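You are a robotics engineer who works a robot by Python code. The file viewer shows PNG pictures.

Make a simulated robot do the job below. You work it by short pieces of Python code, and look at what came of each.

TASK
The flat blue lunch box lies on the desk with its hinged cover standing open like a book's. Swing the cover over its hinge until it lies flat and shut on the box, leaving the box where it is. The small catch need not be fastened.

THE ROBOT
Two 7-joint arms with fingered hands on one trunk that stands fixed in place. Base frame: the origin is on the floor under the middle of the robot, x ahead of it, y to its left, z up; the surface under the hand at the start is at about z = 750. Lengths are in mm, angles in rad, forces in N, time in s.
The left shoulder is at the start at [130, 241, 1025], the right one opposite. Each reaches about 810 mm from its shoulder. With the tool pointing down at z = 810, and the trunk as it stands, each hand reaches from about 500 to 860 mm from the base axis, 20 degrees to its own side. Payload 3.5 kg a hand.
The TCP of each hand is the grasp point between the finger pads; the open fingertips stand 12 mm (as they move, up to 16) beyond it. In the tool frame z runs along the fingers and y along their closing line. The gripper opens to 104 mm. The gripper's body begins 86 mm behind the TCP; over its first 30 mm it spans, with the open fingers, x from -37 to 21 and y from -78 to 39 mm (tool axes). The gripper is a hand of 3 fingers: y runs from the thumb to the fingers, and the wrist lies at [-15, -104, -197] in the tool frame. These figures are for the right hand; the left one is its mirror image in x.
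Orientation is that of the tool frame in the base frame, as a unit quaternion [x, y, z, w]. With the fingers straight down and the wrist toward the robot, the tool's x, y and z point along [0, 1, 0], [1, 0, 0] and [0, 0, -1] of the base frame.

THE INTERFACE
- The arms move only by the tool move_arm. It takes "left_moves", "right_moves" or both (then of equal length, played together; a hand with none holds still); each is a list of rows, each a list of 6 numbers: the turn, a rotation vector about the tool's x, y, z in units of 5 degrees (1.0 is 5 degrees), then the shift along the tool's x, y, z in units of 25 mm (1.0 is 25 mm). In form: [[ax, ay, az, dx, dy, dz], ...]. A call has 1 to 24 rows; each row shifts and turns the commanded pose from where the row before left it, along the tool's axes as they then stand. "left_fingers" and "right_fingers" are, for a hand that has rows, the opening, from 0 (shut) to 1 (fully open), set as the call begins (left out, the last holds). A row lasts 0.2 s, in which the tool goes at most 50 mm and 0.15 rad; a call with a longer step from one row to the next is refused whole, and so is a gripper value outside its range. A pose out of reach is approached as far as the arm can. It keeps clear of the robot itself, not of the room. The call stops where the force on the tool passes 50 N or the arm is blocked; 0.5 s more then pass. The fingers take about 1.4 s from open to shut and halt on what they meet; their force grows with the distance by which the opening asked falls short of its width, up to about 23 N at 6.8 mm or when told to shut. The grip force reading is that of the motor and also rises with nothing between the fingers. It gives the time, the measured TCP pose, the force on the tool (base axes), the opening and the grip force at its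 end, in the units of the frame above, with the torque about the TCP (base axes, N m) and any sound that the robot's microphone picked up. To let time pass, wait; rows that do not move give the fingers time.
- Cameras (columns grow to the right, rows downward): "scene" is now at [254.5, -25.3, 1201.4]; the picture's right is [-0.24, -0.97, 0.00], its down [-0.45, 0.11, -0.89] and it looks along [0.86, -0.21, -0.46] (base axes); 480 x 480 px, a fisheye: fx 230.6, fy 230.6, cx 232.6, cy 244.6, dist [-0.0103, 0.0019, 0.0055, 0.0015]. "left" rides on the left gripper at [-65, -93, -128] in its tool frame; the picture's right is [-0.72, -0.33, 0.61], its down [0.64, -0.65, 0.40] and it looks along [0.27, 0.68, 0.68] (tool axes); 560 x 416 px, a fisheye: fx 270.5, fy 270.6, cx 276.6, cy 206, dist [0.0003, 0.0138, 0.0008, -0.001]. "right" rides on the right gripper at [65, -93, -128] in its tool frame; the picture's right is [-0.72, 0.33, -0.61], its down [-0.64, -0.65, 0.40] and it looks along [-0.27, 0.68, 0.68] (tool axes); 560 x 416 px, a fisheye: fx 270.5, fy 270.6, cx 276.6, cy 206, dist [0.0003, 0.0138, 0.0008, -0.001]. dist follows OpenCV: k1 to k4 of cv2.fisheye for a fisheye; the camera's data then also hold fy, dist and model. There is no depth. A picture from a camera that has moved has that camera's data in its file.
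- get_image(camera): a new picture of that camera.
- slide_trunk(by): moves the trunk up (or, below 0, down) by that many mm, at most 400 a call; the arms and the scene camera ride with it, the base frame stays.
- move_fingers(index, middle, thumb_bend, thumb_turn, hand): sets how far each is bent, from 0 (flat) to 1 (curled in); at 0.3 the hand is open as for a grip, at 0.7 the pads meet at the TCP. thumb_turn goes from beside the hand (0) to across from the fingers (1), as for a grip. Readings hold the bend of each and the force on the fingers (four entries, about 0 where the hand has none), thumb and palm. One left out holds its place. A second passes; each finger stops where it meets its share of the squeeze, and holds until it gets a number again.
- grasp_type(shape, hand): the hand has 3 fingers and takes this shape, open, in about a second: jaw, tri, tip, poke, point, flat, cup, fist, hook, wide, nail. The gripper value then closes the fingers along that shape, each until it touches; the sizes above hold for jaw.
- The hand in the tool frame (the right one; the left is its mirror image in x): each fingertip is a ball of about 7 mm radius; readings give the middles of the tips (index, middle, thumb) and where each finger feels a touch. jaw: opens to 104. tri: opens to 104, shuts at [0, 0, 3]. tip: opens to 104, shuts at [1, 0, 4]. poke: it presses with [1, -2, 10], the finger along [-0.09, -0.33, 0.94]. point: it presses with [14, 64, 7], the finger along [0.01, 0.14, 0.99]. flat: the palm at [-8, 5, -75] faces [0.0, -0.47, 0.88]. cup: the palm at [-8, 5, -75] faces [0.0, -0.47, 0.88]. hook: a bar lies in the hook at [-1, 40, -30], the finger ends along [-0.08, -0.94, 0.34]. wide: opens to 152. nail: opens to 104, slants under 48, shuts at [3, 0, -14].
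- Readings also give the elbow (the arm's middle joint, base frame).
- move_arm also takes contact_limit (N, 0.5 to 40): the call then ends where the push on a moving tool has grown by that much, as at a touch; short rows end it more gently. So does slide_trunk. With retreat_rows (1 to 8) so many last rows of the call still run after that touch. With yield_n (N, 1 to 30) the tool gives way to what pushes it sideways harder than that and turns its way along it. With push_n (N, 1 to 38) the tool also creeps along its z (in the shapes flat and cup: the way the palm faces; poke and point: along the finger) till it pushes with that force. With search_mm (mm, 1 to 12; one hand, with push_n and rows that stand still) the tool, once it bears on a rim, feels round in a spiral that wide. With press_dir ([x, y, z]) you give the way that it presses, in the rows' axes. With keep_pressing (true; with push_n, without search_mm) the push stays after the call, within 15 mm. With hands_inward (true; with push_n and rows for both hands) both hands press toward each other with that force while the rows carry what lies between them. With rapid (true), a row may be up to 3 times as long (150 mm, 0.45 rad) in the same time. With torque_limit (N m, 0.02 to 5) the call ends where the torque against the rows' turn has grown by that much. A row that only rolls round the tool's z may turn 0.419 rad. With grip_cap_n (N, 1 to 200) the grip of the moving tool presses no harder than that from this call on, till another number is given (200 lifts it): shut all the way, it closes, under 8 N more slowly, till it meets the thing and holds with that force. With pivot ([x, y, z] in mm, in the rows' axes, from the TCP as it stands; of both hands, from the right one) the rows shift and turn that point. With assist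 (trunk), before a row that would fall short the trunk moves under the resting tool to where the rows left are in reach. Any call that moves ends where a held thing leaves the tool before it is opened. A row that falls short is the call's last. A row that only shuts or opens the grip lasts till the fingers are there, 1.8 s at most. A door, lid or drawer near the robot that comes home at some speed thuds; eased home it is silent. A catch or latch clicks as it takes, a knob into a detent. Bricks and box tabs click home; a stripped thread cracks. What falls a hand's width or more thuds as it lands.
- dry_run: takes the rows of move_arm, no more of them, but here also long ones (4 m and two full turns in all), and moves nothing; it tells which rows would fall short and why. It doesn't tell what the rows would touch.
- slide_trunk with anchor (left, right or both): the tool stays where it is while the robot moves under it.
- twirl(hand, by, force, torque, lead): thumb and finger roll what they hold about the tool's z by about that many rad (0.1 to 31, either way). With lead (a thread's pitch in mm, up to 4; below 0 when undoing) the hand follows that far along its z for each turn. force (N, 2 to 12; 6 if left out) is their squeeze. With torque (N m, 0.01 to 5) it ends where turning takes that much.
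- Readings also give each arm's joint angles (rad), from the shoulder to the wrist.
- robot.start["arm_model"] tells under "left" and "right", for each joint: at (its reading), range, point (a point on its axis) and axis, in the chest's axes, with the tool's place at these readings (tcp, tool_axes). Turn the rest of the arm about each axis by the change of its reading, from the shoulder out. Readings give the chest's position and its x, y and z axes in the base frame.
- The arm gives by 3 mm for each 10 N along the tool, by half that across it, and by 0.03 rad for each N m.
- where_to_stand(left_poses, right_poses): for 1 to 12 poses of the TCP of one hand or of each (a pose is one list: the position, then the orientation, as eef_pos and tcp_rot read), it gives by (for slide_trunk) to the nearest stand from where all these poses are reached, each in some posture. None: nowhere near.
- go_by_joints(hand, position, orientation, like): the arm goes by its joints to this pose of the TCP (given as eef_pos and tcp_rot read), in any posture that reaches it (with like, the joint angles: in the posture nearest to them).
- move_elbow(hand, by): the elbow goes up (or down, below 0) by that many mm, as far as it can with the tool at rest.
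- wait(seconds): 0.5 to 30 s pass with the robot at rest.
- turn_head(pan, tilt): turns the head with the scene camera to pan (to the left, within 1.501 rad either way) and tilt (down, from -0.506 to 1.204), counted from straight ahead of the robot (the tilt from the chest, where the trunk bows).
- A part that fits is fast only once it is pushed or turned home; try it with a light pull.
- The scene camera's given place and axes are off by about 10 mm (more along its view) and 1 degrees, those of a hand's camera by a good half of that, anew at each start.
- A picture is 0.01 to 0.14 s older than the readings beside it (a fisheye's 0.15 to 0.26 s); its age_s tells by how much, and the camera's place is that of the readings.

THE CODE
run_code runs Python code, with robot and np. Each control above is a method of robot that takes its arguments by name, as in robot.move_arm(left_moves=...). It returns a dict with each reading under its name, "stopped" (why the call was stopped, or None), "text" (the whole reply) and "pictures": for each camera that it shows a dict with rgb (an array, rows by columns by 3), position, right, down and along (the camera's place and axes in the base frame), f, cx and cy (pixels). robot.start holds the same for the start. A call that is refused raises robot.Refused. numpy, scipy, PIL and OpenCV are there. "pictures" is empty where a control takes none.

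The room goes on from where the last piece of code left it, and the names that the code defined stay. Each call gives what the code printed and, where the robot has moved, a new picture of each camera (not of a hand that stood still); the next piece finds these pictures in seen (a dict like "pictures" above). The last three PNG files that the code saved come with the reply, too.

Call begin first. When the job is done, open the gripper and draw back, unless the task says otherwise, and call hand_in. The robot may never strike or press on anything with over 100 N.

Request:
begin()

```text
The code runs in /workdir/runs/start0.
clock: 0.0
left_eef_pos: [563.7, 58.4, 1076.2]
left_tcp_rot: [0.707, 0.707, -0.001, 0.0]
left_ft_force: [-0.4, 0.2, 0.5]
left_wrist_torque: [-0.01, 0.01, 0.01]
left_gripper_width: 103.6
left_grasp_force: 0.1
left_shape: jaw
left_bend: [0.3, 0.3, 0.3, 0.97]
left_finger forces: [0.1, 0.0, 0.0, 0.0, 0.0, 0.0]
left_fingertips: [[-6.2, 57.9, 3.5], [11.2, 59.6, 3.9], [0.2, -59.2, 2.2]]
left_joint angles: [2.108, 0.255, -0.991, 1.599, 1.133, -2.011, 1.124]
left_elbow: [416.2, 292.9, 1104.8]
right_eef_pos: [446.7, -289.8, 1136.1]
right_tcp_rot: [0.707, 0.707, 0.0, 0.001]
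right_ft_force: [1.1, 0.4, 0.5]
right_wrist_torque: [0.01, 0.01, -0.03]
right_gripper_width: 103.5
right_grasp_force: 0.1
right_shape: jaw
right_bend: [0.3, 0.3, 0.3, 0.97]
right_finger forces: [0.0, 0.0, 0.0, 0.1, 0.0, 0.0]
right_fingertips: [[6.2, 58.1, 3.1], [-11.1, 59.0, 4.0], [0.0, -58.6, 2.0]]
right_joint angles: [2.429, 1.023, -1.035, 1.922, -1.461, 2.011, -2.232]
right_elbow: [274.4, -486.2, 1132.2]
trunk travel left (down, up): [-125.0, 629.0]
chest position: [111.4, 0.4, 1030.8]
chest axes: [[0.9513, 0.0002, -0.3082], [-0.0002, 1.0, 0.0], [0.3082, 0.0001, 0.9513]]
head pan, tilt: [-0.244, 0.48]
at 0 s; pictures: scene, right, left
```

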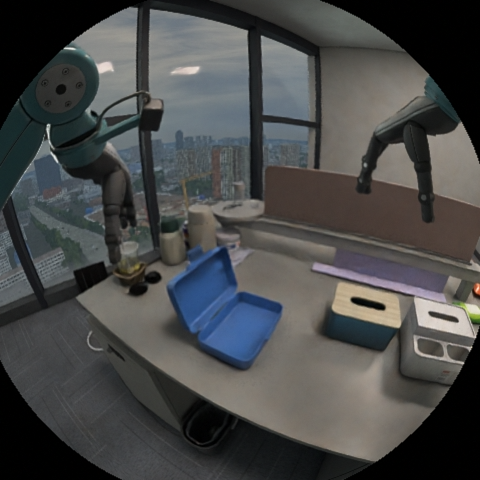

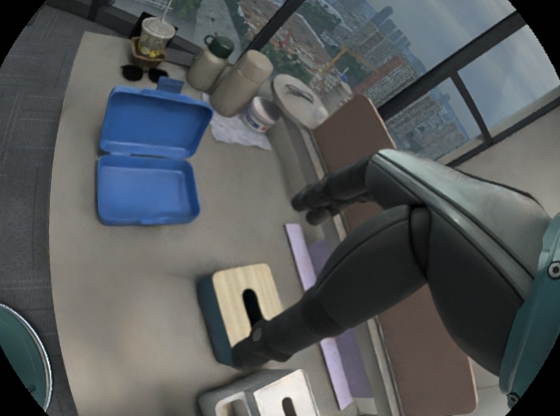

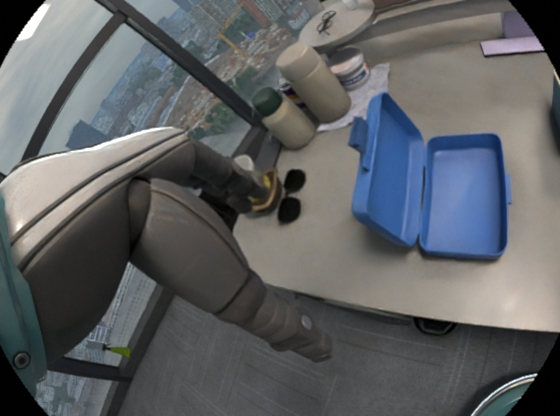

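```python
import numpy as np, cv2
from PIL import Image
st=robot.start
print(st.keys())
P=st['pictures']
for k,v in P.items():
    print(k,{a:(b if a!='rgb' else b.shape) for a,b in v.items()})
def crop(pic,x0,y0,x1,y1,s,name):
    im=Image.fromarray(pic['rgb']).crop((x0,y0,x1,y1)).resize(((x1-x0)*s,(y1-y0)*s),Image.BICUBIC)
    a=np.array(im).copy()
    for x in range((x0//20+1)*20,x1,20):
        cv2.line(a,(int((x-x0+.5)*s),0),(int((x-x0+.5)*s),8),(255,255,0),1); cv2.putText(a,str(x),(int((x-x0+.5)*s)-12,20),0,.4,(255,255,0),1)
    for y in range((y0//20+1)*20,y1,20):
        cv2.line(a,(0,int((y-y0+.5)*s)),(8,int((y-y0+.5)*s)),(255,255,0),1); cv2.putText(a,str(y),(10,int((y-y0+.5)*s)+4),0,.4,(255,255,0),1)
    Image.fromarray(a).save(name)
crop(P['scene'],150,230,300,380,6,'s.png')
crop(P['right'],80,65,230,235,6,'r.png')
crop(P['left'],340,85,525,270,5,'l.png')
print(st['arm_model'])
```

```text
dict_keys(['stopped', 'text', 'clock', 'left_eef_pos', 'left_tcp_rot', 'left_ft_force', 'left_wrist_torque', 'left_gripper_width', 'left_grasp_force', 'left_shape', 'left_bend', 'left_finger forces', 'left_fingertips', 'left_joint angles', 'left_elbow', 'right_eef_pos', 'right_tcp_rot', 'right_ft_force', 'right_wrist_torque', 'right_gripper_width', 'right_grasp_force', 'right_shape', 'right_bend', 'right_finger forces', 'right_fingertips', 'right_joint angles', 'right_elbow', 'trunk travel left (down, up)', 'chest position', 'chest axes', 'head pan, tilt', 'pictures', 'arm_model'])
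scene {'position': array([ 254.5,  -25.3, 1201.4]), 'right': array([-0.242 , -0.9703,  0.    ]), 'down': array([-0.4475,  0.1116, -0.8873]), 'along': array([ 0.8609, -0.2147, -0.4612]), 'f': 230.6, 'cx': 232.6, 'cy': 244.6, 'fy': 230.6, 'dist': array([-0.0103,  0.0019,  0.0055,  0.0015]), 'model': 'fisheye', 'age_s': 0.199, 'rgb': (480, 480, 3)}
right {'position': array([ 355.6, -224.8, 1263.3]), 'right': array([ 0.326 , -0.7194,  0.6132]), 'down': array([-0.6538, -0.6402, -0.4033]), 'along': array([ 0.6828, -0.2695, -0.6791]), 'f': 270.5, 'cx': 276.6, 'cy': 206.0, 'fy': 270.6, 'dist': array([ 0.0003,  0.0138,  0.0008, -0.001 ]), 'model': 'fisheye', 'age_s': 0.182, 'rgb': (416, 560, 3)}
left {'position': array([ 471.7,   -6. , 1205.1]), 'right': array([-0.3247, -0.7196, -0.6138]), 'down': array([-0.6529,  0.64  , -0.405 ]), 'along': array([ 0.6844,  0.2692, -0.6777]), 'f': 270.5, 'cx': 276.6, 'cy': 206.0, 'fy': 270.6, 'dist': array([ 0.0003,  0.0138,  0.0008, -0.001 ]), 'model': 'fisheye', 'age_s': 0.167, 'rgb': (416, 560, 3)}
{'left': {'at': [2.10853, 0.25569, -0.99065, 1.59925, 1.13289, -2.0101, 1.12364], 'range': [[-1.15192, 2.96706], [-0.40143, 2.56563], [-2.56563, 2.56563], [0.03491, 2.51327], [-2.86234, 2.86234], [-2.00713, 2.00713], [-3.00197, 3.00197]], 'point': [[20.0, 173.5, 0.0], [20.0, 240.5, 0.0], [95.2, 263.4, 44.8], [267.8, 293.5, 166.1], [280.6, 227.4, 231.1], [257.4, 72.9, 338.0], [302.4, 72.9, 306.4]], 'axis': [[0.0, -1.0, 0.0], [-0.5121, 0.0, 0.8589], [-0.831, -0.2528, -0.4955], [0.5474, -0.5303, -0.6474], [0.1227, 0.8161, -0.5647], [-0.5176, -0.4329, -0.738], [-0.8186, -0.0005, 0.5744]], 'slides': [False, False, False, False, False, False, False], 'tcp': [417.5, 57.9, 182.5], 'tool_axes': [[-0.0008, 1.0, -0.0002], [0.9514, 0.0008, 0.3081], [0.3081, 0.0001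, -0.9514]]}, 'right': {'at': [2.42932, 1.02206, -1.03568, 1.92108, -1.46049, 2.00992, -2.23228], 'range': [[-1.15192, 2.96706], [-0.40143, 2.56563], [-2.56563, 2.56563], [0.03491, 2.51327], [-2.86234, 2.86234], [-2.00713, 2.00713], [-3.00197, 3.00197]], 'point': [[20.0, -173.5, 0.0], [20.0, -240.5, 0.0], [50.9, -317.7, 35.7], [125.5, -485.0, 144.6], [133.1, -439.9, 226.3], [127.6, -304.7, 358.7], [172.6, -304.7, 327.1]], 'axis': [[0.0, -1.0, 0.0], [0.7569, 0.0, -0.6535], [0.3409, -0.8532, 0.3948], [-0.9354, -0.266, 0.2329], [-0.0289, 0.7142, 0.6994], [-0.4532, 0.6142, -0.646], [0.8187, 0.0001, -0.5742]], 'slides': [False, False, False, False, False, False, False], 'tcp': [287.7, -289.6, 203.3], 'tool_axes': [[-0.0002, 1.0, 0.0], [0.9513, 0.0002, 0.3083], [0.3083, 0.0, -0.9513]]}}
at 0 s; pictures: s.png, r.png, l.png
```

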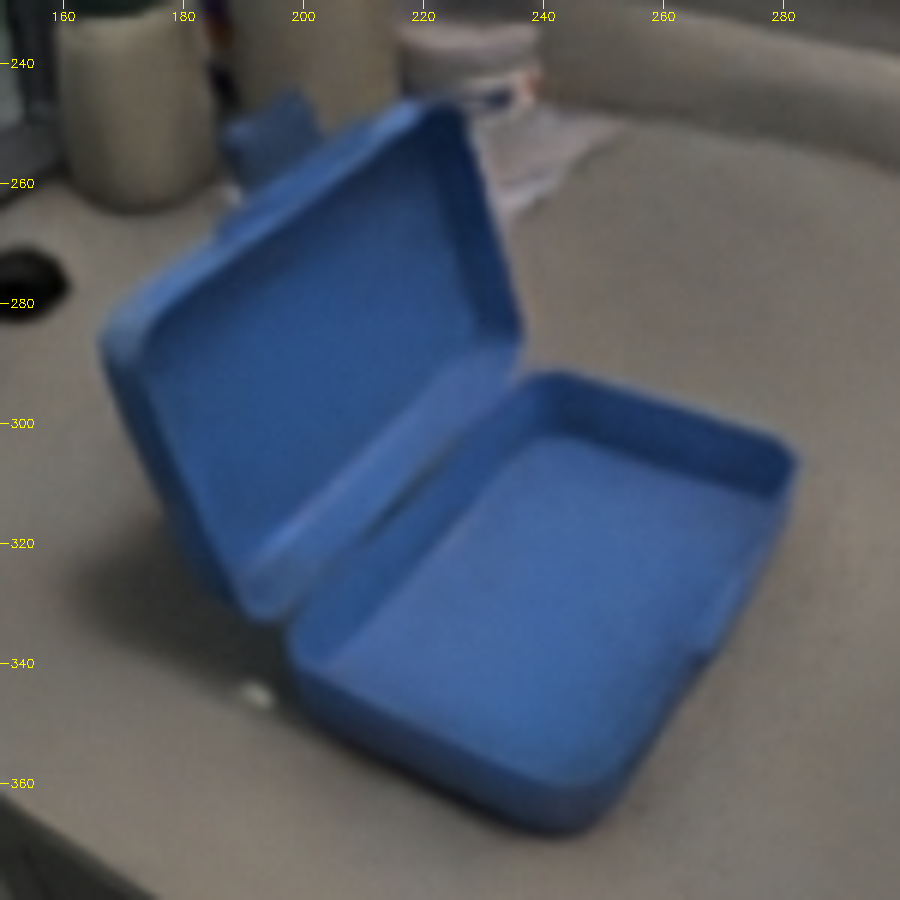

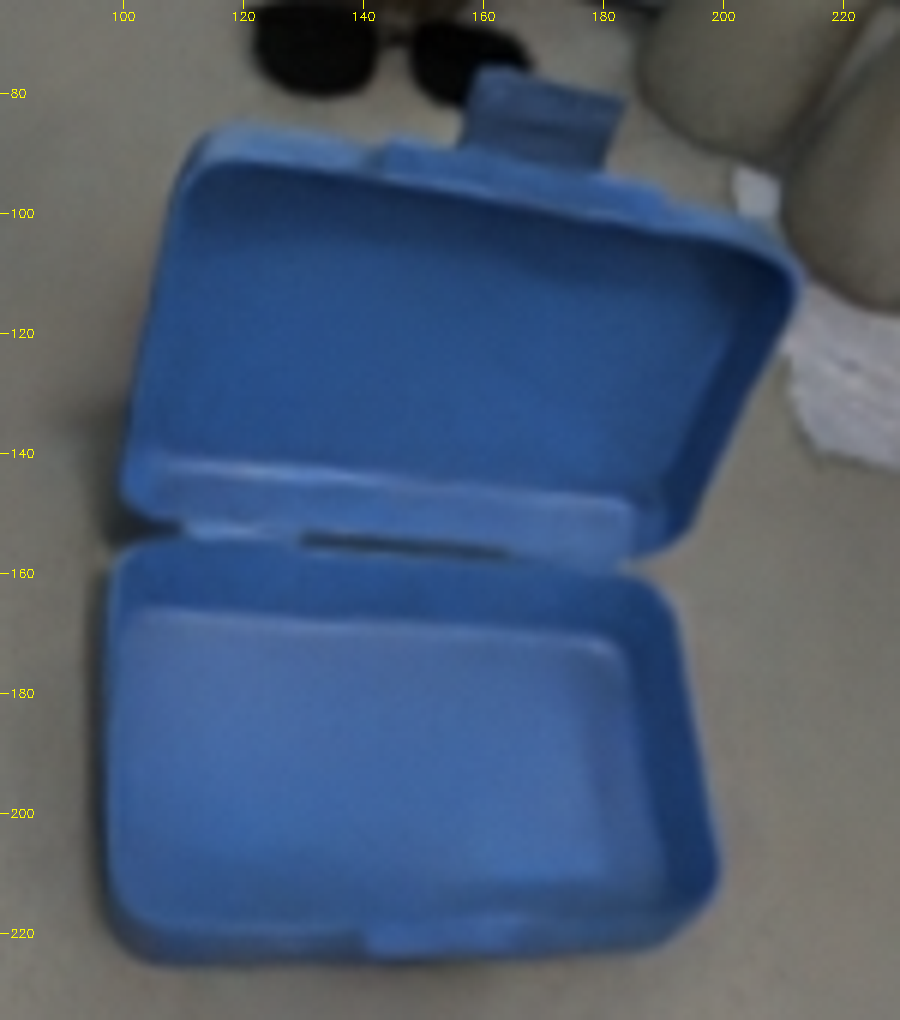

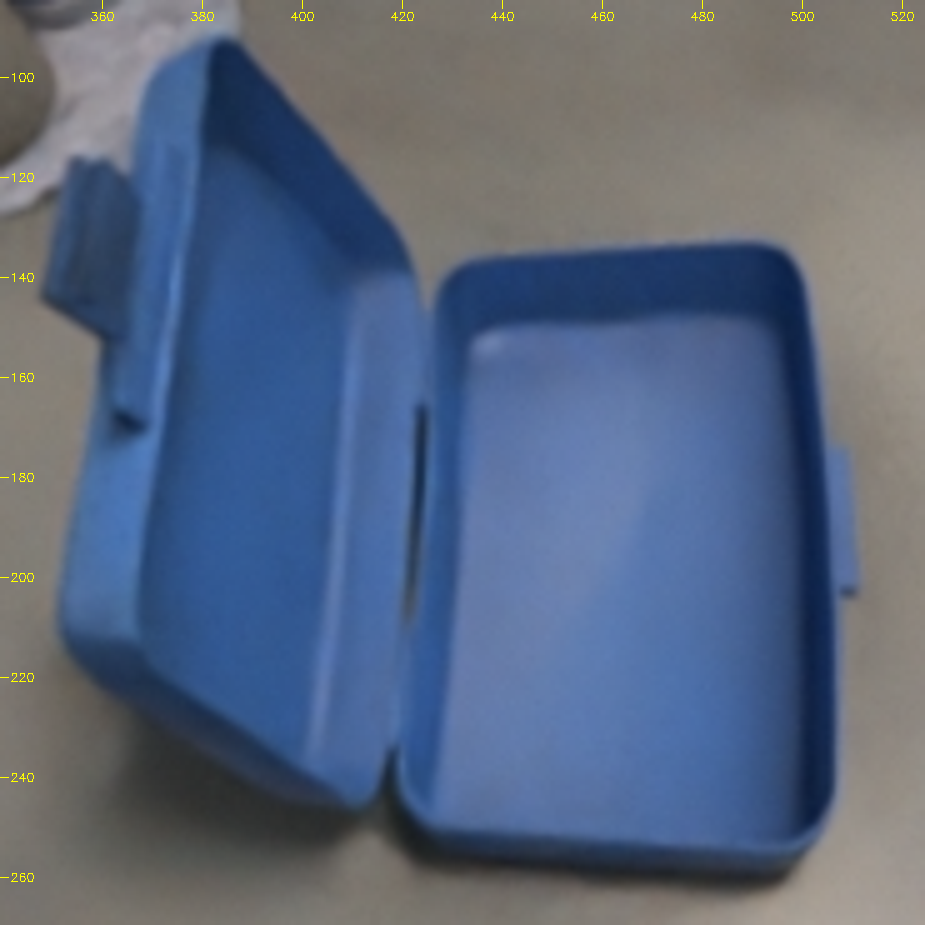

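```python
def ray(pic,u,v):
    K=np.array([[pic['f'],0,pic['cx']],[0,pic['fy'],pic['cy']],[0,0,1.]])
    x=(u-pic['cx'])/pic['f']; y=(v-pic['cy'])/pic['fy']; td=np.hypot(x,y); k=pic['dist']; t=td
    for _ in range(20): t=td/(1+k[0]*t**2+k[1]*t**4+k[2]*t**6+k[3]*t**8)
    s=np.sin(t)/max(td,1e-9)
    d=x*s*pic['right']+y*s*pic['down']+np.cos(t)*pic['along']
    return np.array(pic['position'],float),d/np.linalg.norm(d)
def proj(pic,p):
    p=np.atleast_2d(p)-pic['position']; x=p@pic['right']; y=p@pic['down']; z=p@pic['along']
    r=np.hypot(x,y); t=np.arctan2(r,z); k=pic['dist']; td=t*(1+k[0]*t**2+k[1]*t**4+k[2]*t**6+k[3]*t**8)
    return np.c_[pic['cx']+pic['f']*td*x/r,pic['cy']+pic['fy']*td*y/r]
def tri(obs):
    A=np.zeros((3,3));b=np.zeros(3);R=[]
    for pic,uv in obs:
        o,d=ray(pic,*uv);M=np.eye(3)-np.outer(d,d);A+=M;b+=M@o;R.append((o,M))
    p=np.linalg.solve(A,b)
    return p.round(1),[round(float(np.linalg.norm(M@(p-o))),1) for o,M in R]
def onz(pic,u,v,z):
    o,d=ray(pic,u,v);return (o+d*(z-o[2])/d[2]).round(1)
S,R,L=P['scene'],P['right'],P['left']
F={'gapN':[(S,(210,318.5)),(R,(129.5,154)),(L,(421.5,210))],
'gapF':[(S,(226,302)),(R,(164.5,157)),(L,(424,165.5))],
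'catchN':[(S,(187,252)),(R,(158.5,76)),(L,(348,143))],
'catchF':[(S,(199,245)),(R,(183.5,81.5)),(L,(354.5,116))],
'tabN':[(S,(268,338.5)),(R,(141,223)),(L,(511,202.5))],
'tabF':[(R,(166,222)),(L,(509,174))],
'covN':[(S,(174,286)),(R,(111,95)),(L,(367.5,214))],
'covF':[(S,(224,247)),(R,(211,109)),(L,(384,92.5))],
'baseNR':[(S,(247,359)),(R,(101,216)),(L,(503,251))],
'baseFR':[(S,(281,304)),(R,(197,214)),(L,(497,135))],
'baseFL':[(S,(240,292)),(R,(190,162.5)),(L,(430,139))],
'baseNL':[(S,(198,338)),(R,(100,157)),(L,(422,247))],
}
for k,v in F.items(): print(k,tri(v),tri(v[-2:]))
```

```text
gapN (array([670.9, -68.2, 773.4]), [1.5, 1.0, 1.8]) (array([672. , -67.2, 771.3]), [1.1, 1.1])
gapF (array([ 734. , -126.6,  767.1]), [2.2, 1.4, 3.3]) (array([ 731. , -126.9,  773.1]), [1.9, 1.9])
catchN (array([730.5, -34.1, 942.2]), [1.3, 3.2, 4.4]) (array([728.6, -34.5, 944.8]), [3.7, 3.7])
catchF (array([768.8, -68.9, 938. ]), [3.0, 1.4, 4.4]) (array([763.9, -70.5, 943.4]), [2.4, 2.4])
tabN (array([ 570.8, -187.5,  773.6]), [2.0, 0.8, 1.3]) (array([ 571.5, -186.7,  772.5]), [0.2, 0.2])
tabF (array([ 608.3, -223.4,  771.8]), [0.8, 0.8]) (array([ 608.3, -223.4,  771.8]), [0.8, 0.8])
covN (array([655.3,   5.1, 901.5]), [1.8, 2.6, 1.9]) (array([658.5,   7.2, 895.8]), [1.5, 1.5])
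covF (array([ 799.9, -140.4,  906.9]), [3.9, 1.1, 4.5]) (array([ 795.1, -141.7,  912. ]), [2.1, 2.1])
baseNR (array([ 525. , -122.1,  778.2]), [2.2, 1.2, 1.6]) (array([ 525.6, -121. ,  777.6]), [0.8, 0.8])
baseFR (array([ 668. , -264. ,  780.9]), [0.5, 1.9, 1.5]) (array([ 668.2, -264.4,  780.1]), [1.7, 1.7])
baseFL (array([ 771.9, -177.9,  764.4]), [2.7, 1.5, 2.6]) (array([ 768. , -177.5,  771.4]), [0.5, 0.5])
baseNL (array([621.1, -28.6, 764.8]), [2.8, 1.8, 1.1]) (array([621.2, -27.6, 766.6]), [0.4, 0.4])
at 0 s; pictures: none, as the robot has not moved
```

```python
from scipy.spatial.transform import Rotation as Rot, Slerp
H=np.array([701.,-97,773]); A=np.array([1,-1,0])/2**.5; N=np.array([1,1,0])/2**.5; Z=np.array([0,0,1.])
def W(a,n,z): return H+a*A+n*N+z*Z
def B(p): p=np.array(p)-H; return np.array([p@A,p@N,p@Z]).round(1)
for k,v in F.items(): print(k,B(tri(v)[0]))
print('desk corner',tri([(S,(77,298)),(R,(84,32)),(L,(234,231))]))
print('purple',tri([(S,(310,271)),(R,(285,224)),(L,(484,56))]))
for uv in [(52,200),(50,260),(62,120)]: print('edge',B(onz(R,*uv,745)))
for uv in [(197,282),(220,365)]: print('tissue',B(onz(R,*uv,745)))
def rrect(l,n0,n1,r):
    pts=[]
    for cx,cy,t0 in [(l-r,n1-r,0),(-l+r,n1-r,90),(-l+r,n0+r,180),(l-r,n0+r,270)]:
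        for t in np.radians(np.linspace(t0,t0+90,6)): pts.append((cx+r*np.cos(t),cy+r*np.sin(t)))
    pts.append(pts[0]); pts=np.array(pts)
    return np.vstack([np.linspace(pts[i],pts[i+1],4) for i in range(len(pts)-1)])
def C(a,r,h,th):
    t=np.radians(th); return W(a,-r*np.cos(t)+h*np.sin(t),r*np.sin(t)+h*np.cos(t))
def model(th,l=108,d=146,hb=30,hc=30):
    q=rrect(l,3,d,20)
    return [np.array([W(a,-r,0) for a,r in q]),np.array([W(a,-r,-hb) for a,r in q]),np.array([C(a,r,0,th) for a,r in q]),np.array([C(a,r,hc,th) for a,r in q])]
def overlay(pic,th,name,s=5,m=25,**kw):
    ls=[proj(pic,x) for x in model(th,**kw)]; al=np.vstack(ls)
    h,w=pic['rgb'].shape[:2]
    x0,y0=np.maximum(al.min(0)-m,0).astype(int); x1,y1=np.minimum(al.max(0)+m,[w,h]).astype(int)
    s=max(1,min(s,1100//max(x1-x0,y1-y0)))
    a=np.array(Image.fromarray(pic['rgb']).crop((x0,y0,x1,y1)).resize(((x1-x0)*s,(y1-y0)*s),Image.BICUBIC)).copy()
    for l,c in zip(ls,[(255,0,0),(255,150,0),(0,255,0),(255,255,0)]):
        cv2.polylines(a,[((l-[x0,y0]+.5)*s).astype(np.int32)],False,c,1)
    Image.fromarray(a).save(name)
for k,p in zip('srl',(S,R,L)): overlay(p,106,k+'.png')
```

```text
gapN [-41.6  -0.9   0.4]
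gapF [44.3  2.4 -5.9]
catchN [-23.6  65.3 169.2]
catchF [ 28.1  67.8 165. ]
tabN [ -28.1 -156.1    0.6]
tabF [  23.8 -154.9   -1.2]
covN [-104.5   39.9  128.5]
covF [100.6  39.2 133.9]
baseNR [-106.7 -142.2    5.2]
baseFR [  94.8 -141.4    7.9]
baseFL [107.3  -7.1  -8.6]
baseNL [-104.9   -8.1   -8.2]
desk corner (array([846. , 308.4, 797.1]), [52.2, 12.3, 64.3])
purple (array([ 869.7, -489.1,  719.5]), [2.6, 0.5, 2.1])
edge [-203.2  -93.3  -28. ]
edge [-208.6 -208.   -28. ]
edge [-199.2  101.3  -28. ]
tissue [  76.6 -278.7  -28. ]
tissue [  76.7 -456.8  -28. ]
at 0 s; pictures: s.png, r.png, l.png
```

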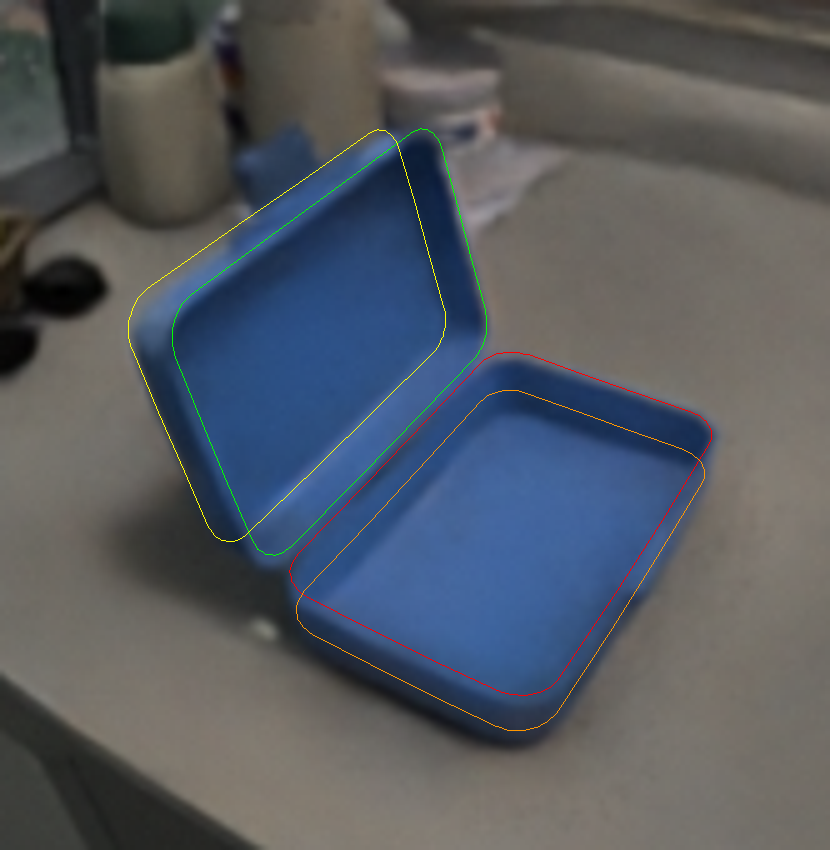

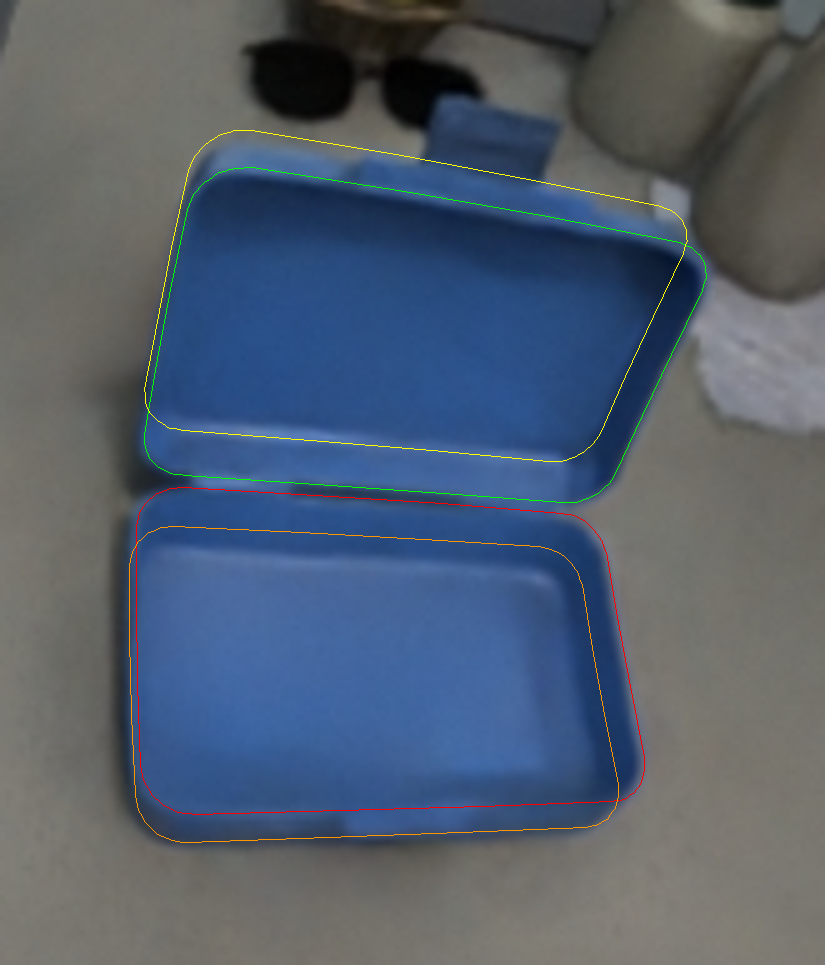

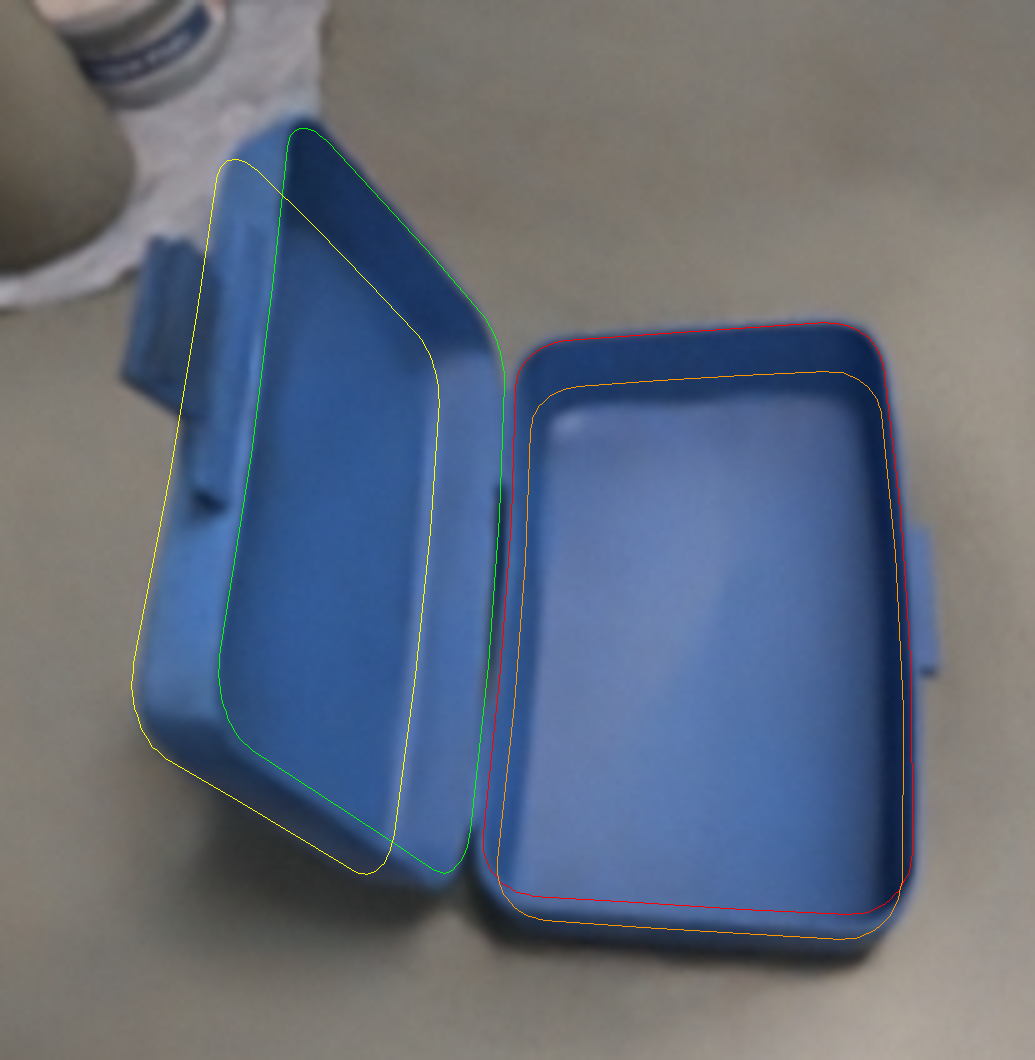

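```python
H=np.array([701.,-97,771])
state={'r':st}
def pose(h):
    r=state['r']; return np.array(r[h+'_eef_pos'],float),Rot.from_quat(r[h+'_tcp_rot'])
def rows_between(p0,R0,p1,R1,mm=25,rad=0.1,n=None):
    ang=(R0.inv()*R1).magnitude()
    if n is None: n=max(1,int(np.ceil(max(np.linalg.norm(p1-p0)/mm,ang/rad))))
    sl=Slerp([0,1],Rot.concatenate([R0,R1])); out=[]
    for i in range(n):
        Ra,Rb=sl(i/n),sl((i+1)/n)
        out.append(list((Ra.inv()*Rb).as_rotvec()/np.radians(5))+list(Ra.inv().apply((p1-p0)/n)/25))
    return [[float(x) for x in r] for r in out]
def rows_path(h,ps,**k):
    p,R_=pose(h); out=[]
    for p1,R1 in ps:
        out+=rows_between(p,R_,np.array(p1,float),R1,**k); p,R_=np.array(p1,float),R1
    return out
def rep(r,h):
    state['r']=r
    print('stop',r['stopped'],'t',r['clock'],h,'pos',r[h+'_eef_pos'],'box',B(r[h+'_eef_pos']),'q',r[h+'_tcp_rot'],'F',r[h+'_ft_force'],'w',r[h+'_gripper_width'],'ff',r[h+'_finger forces'])
    extra=[l for l in r['text'].split('\n') if not l.startswith(('left_','right_','clock','chest','trunk','head'))]
    if extra: print(extra)
def go(h,ps,mm=25,rad=0.1,n=None,**k):
    rows=rows_path(h,ps,mm=mm,rad=rad,n=n)
    r=robot.move_arm(**{h+'_moves':rows},**k); rep(r,h); return r
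def ori(y,z):
    y=np.array(y,float);z=np.array(z,float);return Rot.from_matrix(np.c_[np.cross(y,z),y,z])
def oriR(phi):
    f=np.radians(phi); return ori(N*np.cos(f)+Z*np.sin(f),N*np.sin(f)-Z*np.cos(f))
def oriL(phi):
    f=np.radians(phi); return ori(A*np.cos(f)+Z*np.sin(f),A*np.sin(f)-Z*np.cos(f))
print('cup',B(tri([(S,(130,268)),(R,(152,45)),(L,(258,188))])[0]))
print('bottle top',B(tri([(S,(200,207)),(R,(256,58)),(L,(293,53))])[0]))
pl=[(W(-280,90,150),oriL(20))]
print(robot.dry_run(left_moves=rows_path('left',pl))['text'])
pr=[(W(-65,50,230),oriR(0)),(W(-65,50,115),oriR(0)),(W(-65,-60,130),oriR(25)),(W(-65,-130,40),oriR(45))]
print(robot.dry_run(right_moves=rows_path('right',pr,mm=40))['text'])
```

```text
cup [ 30.4 455.  -32.7]
bottle top [256.  245.  174.7]
every row is in reach
left fingertips at the last pose, as now bent (base frame): [[602.0, 121.0, 938.0], [615.0, 132.0, 937.0], [529.0, 203.0, 899.0]]
right hand would fall short: row 10 (row 10: joint 7 at its end (1 is at the shoulder); short by 26.0 mm and 0.052 rad; another posture of the arm reaches the last pose; with assist the robot looks for a place from which the rows are in reach)
right fingertips at the last pose, as now bent (base frame): [[590.0, -108.0, 850.0], [603.0, -119.0, 850.0], [535.0, -171.0, 768.0]]
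at 0 s; pictures: scene
```

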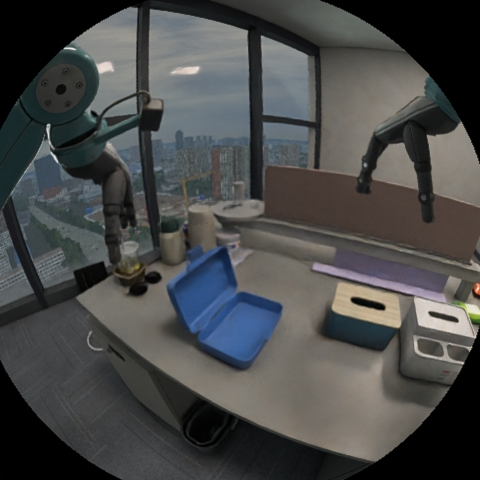

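```python
r=go('left',pl,mm=30)
from scipy.optimize import least_squares
def fk(h,q,r=None):
    r=r or state['r']; m=st['arm_model'][h]
    Rm=np.eye(3);t=np.zeros(3);pts=[]
    for i in range(7):
        p=np.array(m['point'][i]);ax=np.array(m['axis'][i]);pts.append(Rm@p+t)
        Ri=Rot.from_rotvec(ax/np.linalg.norm(ax)*(q[i]-m['at'][i])).as_matrix()
        t=t+Rm@(p-Ri@p);Rm=Rm@Ri
    Cx=np.array(r['chest axes']).T;c=np.array(r['chest position'])
    return c+Cx@(Rm@np.array(m['tcp'])+t),Rot.from_matrix(Cx@Rm@np.array(m['tool_axes']).T),[c+Cx@p for p in pts]
def ik(h,p,R_,q0,w=3):
    rg=np.array(st['arm_model'][h]['range'])
    def f(q):
        a,b,_=fk(h,q);return np.r_[a-p,300*(b.inv()*R_).as_rotvec(),w*(q-q0)*.1]
    s=least_squares(f,np.clip(q0,rg[:,0]+.06,rg[:,1]-.06),bounds=(rg[:,0]+.05,rg[:,1]-.05))
    return s.x,np.linalg.norm(s.fun[:6])
rng=np.random.default_rng(0);rg=np.array(st['arm_model']['right']['range'])
for i in range(14):
    q,e=ik('right',*pr[0],rng.uniform(rg[:,0],rg[:,1]))
    if e<2:
        print('start',q.round(2),'elbow',fk('right',q)[2][3].round())
        for p_,R_ in pr[1:]:
            q,e=ik('right',p_,R_,q); print('    ',q.round(2),round(e,1),fk('right',q)[2][3].round())
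```

```text
stop None t 2.4 left pos [566.8, 167.0, 922.9] box [-281.6   91.8  151.9] q [0.91, 0.375, 0.069, 0.16] F [-0.4, -0.4, 0.3] w 103.6 ff [0.0, 0.0, 0.0, 0.1, 0.0, 0.1]
["left joints allow a turn about the tool's z of: [3.142, -2.618]"]
start [ 2.58 -0.01 -2.52  0.92 -0.23  0.85  2.75] elbow [ 375. -222. 1203.]
     [ 2.44  0.04 -2.52  1.13 -0.36  0.55  2.79] 0.0 [ 397. -235. 1168.]
     [ 2.61  0.63 -2.52  1.97 -0.2  -0.16  2.28] 0.0 [ 333. -405. 1180.]
     [ 2.17  0.99 -2.52  2.11 -1.21 -0.62  2.67] 0.0 [ 307. -485. 1056.]
start [ 2.46  0.1  -2.17  0.92 -0.69  0.93  2.95] elbow [ 391. -249. 1180.]
     [ 2.38  0.1  -2.36  1.13 -0.64  0.6   2.95] 0.0 [ 404. -253. 1155.]
     [ 2.61  0.63 -2.52  1.97 -0.2  -0.16  2.28] 0.0 [ 333. -405. 1180.]
     [ 2.17  0.99 -2.52  2.11 -1.21 -0.62  2.67] 0.0 [ 307. -485. 1056.]
start [ 1.82 -0.04 -0.55  0.92  0.85 -1.63 -0.13] elbow [ 431. -214. 1035.]
     [ 1.54  0.03 -0.61  1.13  0.79 -1.52 -0.11] 0.0 [ 421. -233.  948.]
     [ 1.02  0.32 -0.29  1.97  0.86 -1.42 -0.08] 0.0 [ 339. -327.  826.]
     [ 0.38  0.28  0.04  2.11  1.16 -0.97 -0.65] 0.0 [ 179. -327.  741.]
start [ 1.87  0.02 -0.71  0.92  1.01 -1.57 -0.08] elbow [ 431. -229. 1045.]
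     [ 1.6   0.1  -0.77  1.13  0.94 -1.44 -0.05] 0.0 [ 425. -252.  963.]
     [ 1.09  0.49 -0.45  1.97  0.95 -1.26  0.05] 0.0 [ 340. -371.  852.]
     [ 0.4   0.57 -0.15  2.11  1.21 -0.68 -0.5 ] 0.0 [ 181. -400.  774.]
at 2 s; pictures: scene, left
```

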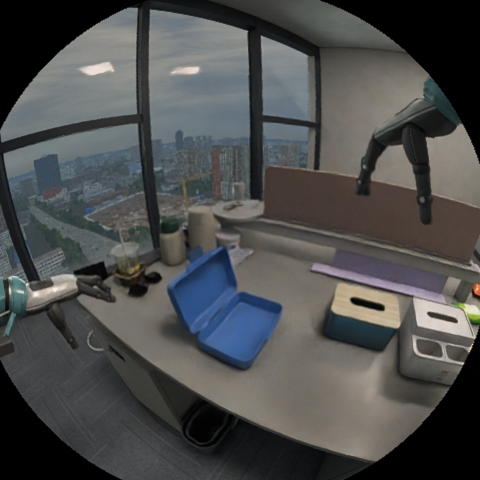

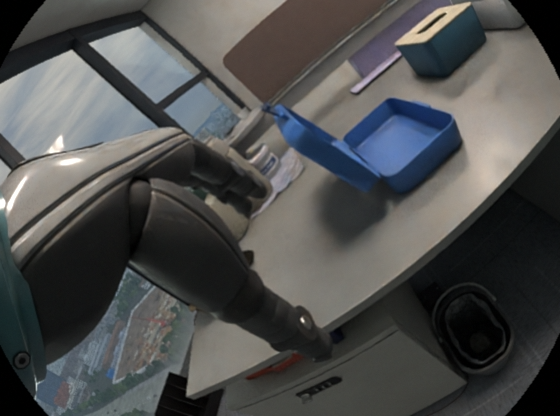

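```python
L2=seen['left']
p0=W(-65,-90,290);print(p0)
for q0 in ([1.9,0.3,-1.0,1.5,1.1,-1.4,0.1],[2.1,0.5,-1.3,1.5,1.3,-1.3,0.3]):
    q,e=ik('right',p0,oriR(10),np.array(q0));print(q.round(2),e,fk('right',q)[2][3].round())
    qq=q
    for p_,R_ in pr:
        qq,e=ik('right',p_,R_,qq); print('    ',qq.round(2),round(e,1),fk('right',qq)[2][3].round())
try:
    r=robot.go_by_joints(hand='right',position=[float(x) for x in p0],orientation=[float(x) for x in oriR(10).as_quat()],like=[float(x) for x in q]);rep(r,'right');print(r['right_joint angles'],r['right_elbow'])
except robot.Refused as e: print('refused',e)
```

```text
[ 591.39844892 -114.67766953 1061.        ]
[ 1.86  0.58 -0.79  1.68  1.4  -1.55  0.24] 0.0002365605329106402 [ 393. -389. 1042.]
     [ 1.96  0.11 -0.98  0.92  1.27 -1.44 -0.03] 0.0 [ 429. -249. 1068.]
     [ 1.72  0.2  -1.05  1.13  1.18 -1.29  0.04] 0.0 [ 428. -276.  994.]
     [ 1.31  0.73 -0.8   1.97  1.06 -0.99  0.24] 0.0 [ 340. -428.  915.]
     [ 0.69  1.02 -0.69  2.11  0.89 -0.2   0.12] 0.0 [ 213. -490.  875.]
[ 2.08  0.7  -1.13  1.68  1.59 -1.32  0.26] 0.00018019034602539824 [ 369. -416. 1087.]
     [ 2.08  0.16 -1.26  0.92  1.52 -1.31 -0.  ] 0.0 [ 424. -262. 1095.]
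     [ 1.87  0.25 -1.34  1.13  1.41 -1.13  0.09] 0.0 [ 428. -290. 1031.]
     [ 1.58  0.86 -1.16  1.97  1.11 -0.77  0.38] 0.0 [ 340. -453.  973.]
     [ 0.75  1.06 -0.77  2.11  0.72 -0.16  0.32] 0.0 [ 218. -495.  887.]
stop None t 7.1 right pos [590.8, -114.6, 1059.9] box [-65.5 -90.4 288.9] q [0.382, 0.92, 0.079, 0.031] F [0.1, -0.2, -0.2] w 103.5 ff [0.0, 0.0, 0.1, 0.0, 0.0, 0.0]
[2.117, 0.714, -1.182, 1.674, 1.623, -1.29, 0.255] [368.5, -417.1, 1092.6]
at 7 s; pictures: scene, right
```

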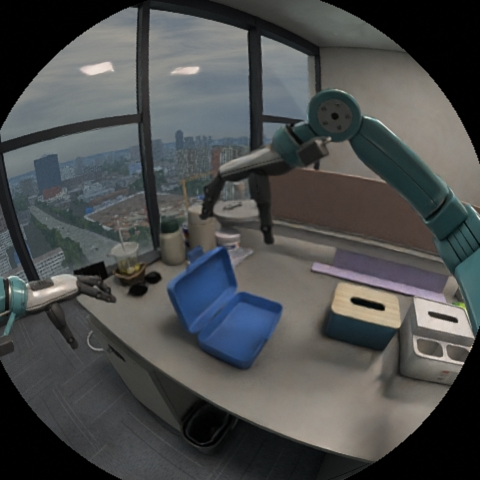

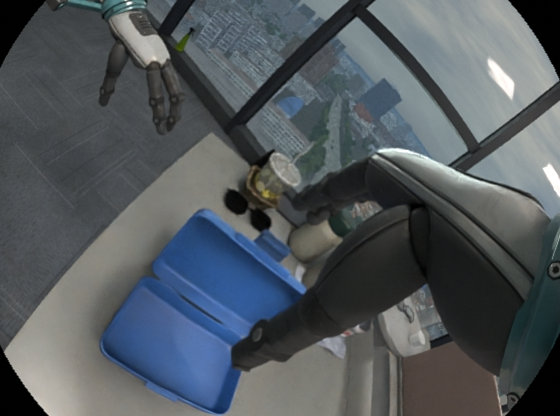

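```python
R2=seen['right']
r=go('right',[(W(-68,50,195),oriR(0))],mm=22)
print(r['right_joint angles'],r['right_elbow'])
R3=robot.get_image(camera='right')['pictures']['right']; L3=robot.get_image(camera='left')['pictures']['left']
overlay(R3,106,'r.png',hb=38,hc=28);overlay(L3,106,'l.png',hb=38,hc=28,m=70)
```

```text
stop None t 9.1 right pos [690.8, -15.3, 968.8] box [-65.   50.6 197.8] q [0.381, 0.925, 0.002, 0.001] F [0.6, 0.2, -1.0] w 103.5 ff [0.1, 0.0, 0.0, 0.0, 0.0, 0.0]
["right joints allow a turn about the tool's z of: [1.571, -0.524]"]
[2.026, 0.208, -1.306, 1.021, 1.513, -1.244, 0.038] [427.1, -276.2, 1076.2]
at 9 s; pictures: scene, right, r.png, l.png
```

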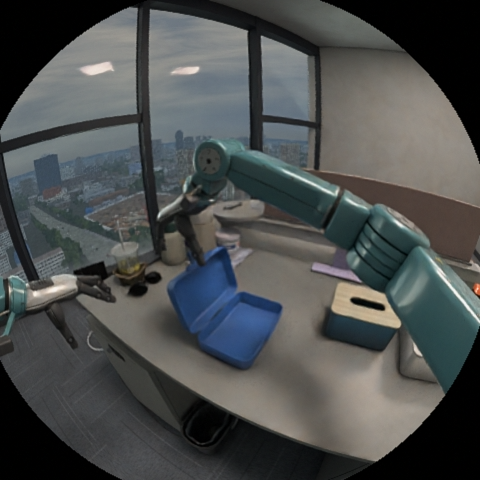

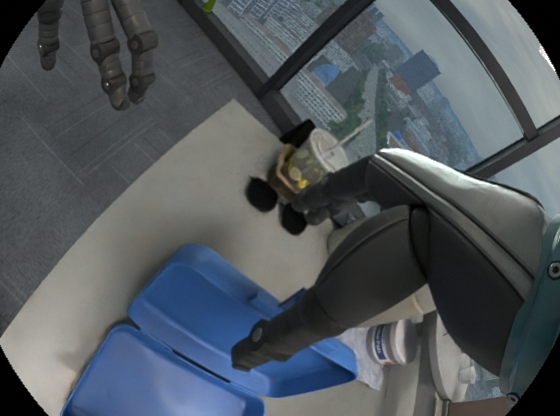

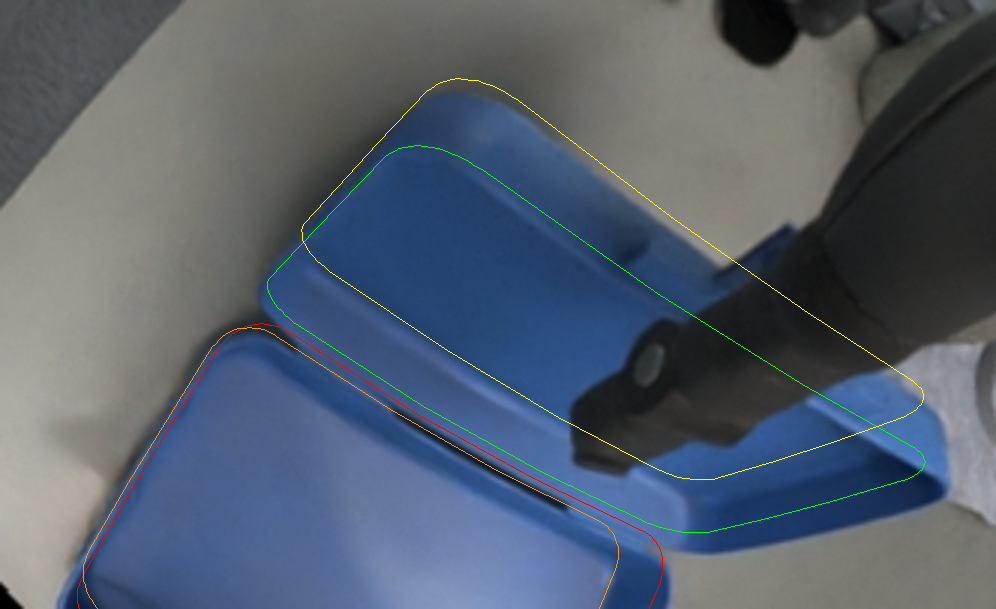

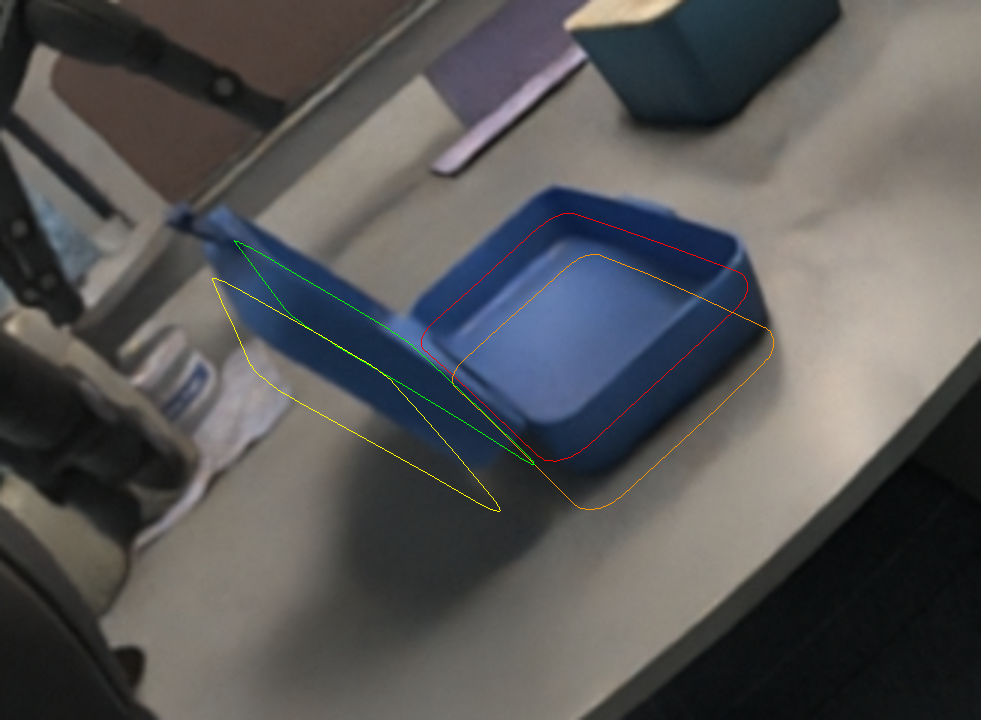

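```python
from scipy.spatial import ConvexHull
S3=seen['scene']
def contour(pic,ctr):
    a=cv2.GaussianBlur(pic['rgb'].astype(np.float32),(0,0),0.6)
    a=cv2.resize(a,None,fx=4,fy=4,interpolation=cv2.INTER_CUBIC)
    m=(((a[...,2]-a[...,0])/(a.sum(2)+20))>0.13)&((a[...,2]-a[...,1])>8)
    n,lab=cv2.connectedComponents(m.astype(np.uint8))
    sz=np.bincount(lab.ravel()); u,v=proj(pic,ctr)[0]; k=lab[int(v*4),int(u*4)]
    cs,_=cv2.findContours((lab==k).astype(np.uint8),cv2.RETR_EXTERNAL,cv2.CHAIN_APPROX_NONE)
    c=max(cs,key=len)[:,0,:].astype(float); c=(c+.5)/4-.5
    h,w=pic['rgb'].shape[:2]; c=c[(c[:,0]>2)&(c[:,1]>2)&(c[:,0]<w-3)&(c[:,1]<h-3)]
    return c[::max(1,len(c)//120)]
def corr(pic,c):
    M=np.c_[pic['right'],pic['down'],pic['along']]; M2=M@Rot.from_rotvec(np.radians(c[3:])).as_matrix()
    q=dict(pic); q['position']=pic['position']+M@c[:3]; q['right'],q['down'],q['along']=M2.T; return q
def solids(x):
    h=x[:3]; ya=np.radians(x[3]); l,d,hb,hc,th,rr,g=x[4:11]
    a=np.array([np.cos(ya),np.sin(ya),0]); n=np.array([-a[1],a[0],0]); t=np.radians(th)
    er=-n*np.cos(t)+Z*np.sin(t); eh=n*np.sin(t)+Z*np.cos(t)
    q=rrect(l,g,d,rr); q2=rrect(l-5,g+5,d-5,max(rr-5,2))
    f=lambda q,e1,e2,hh:h+q[:,:1]*a+q[:,1:]*e1+hh*e2
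    return [[f(q,-n,Z,0),f(q,-n,Z,-hb+6),f(q2,-n,Z,-hb)],[f(q,er,eh,0),f(q,er,eh,hc-6),f(q2,er,eh,hc)]]
def sd(pic,x,c):
    # work in an undistorted pinhole plane aimed at the box
    o=pic['position']; w=x[:3]-o; w/=np.linalg.norm(w); u=np.cross(w,[.3,.2,1]); u/=np.linalg.norm(u); v=np.cross(w,u)
    M=np.c_[pic['right'],pic['down'],pic['along']]
    dd=c@M.T; cp=np.c_[dd@u,dd@v]/(dd@w)[:,None]
    out=[]
    for s in solids(x):
        p=np.vstack(s)-o; pp=np.c_[p@u,p@v]/(p@w)[:,None]; e=ConvexHull(pp).equations
        out.append((cp@e[:,:2].T+e[:,2]).max(1))
    return np.min(out,0)*pic['f']
def camrays(pic,c):
    M=np.c_[pic['right'],pic['down'],pic['along']]
    return np.array([np.linalg.solve(M,ray(pic,*p)[1]) for p in c])
views=[(S,0),(R,1),(L,2),(R2,1),(R3,1),(L3,2)]
cons=[camrays(p,contour(p,W(-50,-60,-10))) for p,_ in views]
x0=np.r_[701,-97,780,-45,108,146,38,28,106,20,3,np.zeros(18)]
sig=np.r_[[6,6,10,.6,.6,.6],[3.5,3.5,6,.4,.4,.4]*2]
def res(x):
    out=[sd(corr(p,x[11+6*k:17+6*k]),x,c)*.4 for (p,k),c in zip(views,cons)]
    return np.concatenate(out+[x[11:]/sig*.5,[(x[10]-3)/2,(x[9]-20)/10]])
s=least_squares(res,x0,loss='soft_l1',f_scale=.5,diff_step=None,x_scale=1.,max_nfev=60)
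s=least_squares(res,s.x,loss='cauchy',f_scale=.4,max_nfev=60)
X=s.x;print(X[:11].round(1));print(X[11:].reshape(3,6).round(2));print(np.median(abs(s.fun))/.4)
def ov(pic,k,x,name,s=5,m=25,extra=None):
    pic=corr(pic,X[11+6*k:17+6*k]); so=solids(x)
    ls=[proj(pic,y) for y in (so[0][0],so[0][2],so[1][0],so[1][2])]; al=np.vstack(ls)
    h,w=pic['rgb'].shape[:2]
    x0,y0=np.maximum(al.min(0)-m,0).astype(int); x1,y1=np.minimum(al.max(0)+m,[w,h]).astype(int)
    s=max(1,min(s,1100//max(x1-x0,y1-y0)))
    a=np.array(Image.fromarray(pic['rgb']).crop((x0,y0,x1,y1)).resize(((x1-x0)*s,(y1-y0)*s),Image.BICUBIC)).copy()
    for l,c in zip(ls,[(255,0,0),(255,150,0),(0,255,0),(255,255,0)]):
        cv2.polylines(a,[((l-[x0,y0]+.5)*s).astype(np.int32)],False,c,1)
    if extra is not None:
        for p in proj(pic,extra): cv2.circle(a,tuple(int(t) for t in (p-[x0,y0]+.5)*s),4,(255,0,255),1)
    Image.fromarray(a).save(name)
def tips(h):
    p,R_=pose(h); return p+R_.apply(np.array(state['r'][h+'_fingertips']))
ov(R3,1,X,'r.png',extra=tips('right'));ov(L3,2,X,'l.png',m=70,extra=tips('right'));ov(S3,0,X,'s.png',m=50,extra=tips('right'))
```

```text
[685.1 -92.2 789.  -45.  102.9 139.   42.1  29.  104.2  18.9   2.2]
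[[  0.7    0.63   2.28   0.23   0.12   1.  ]
 [-11.6    0.52   2.86   0.56   0.17  -0.37]
 [  8.1    7.63   6.29   0.53   0.17   0.06]]
0.5382418254574108
at 9 s; pictures: r.png, l.png, s.png
```

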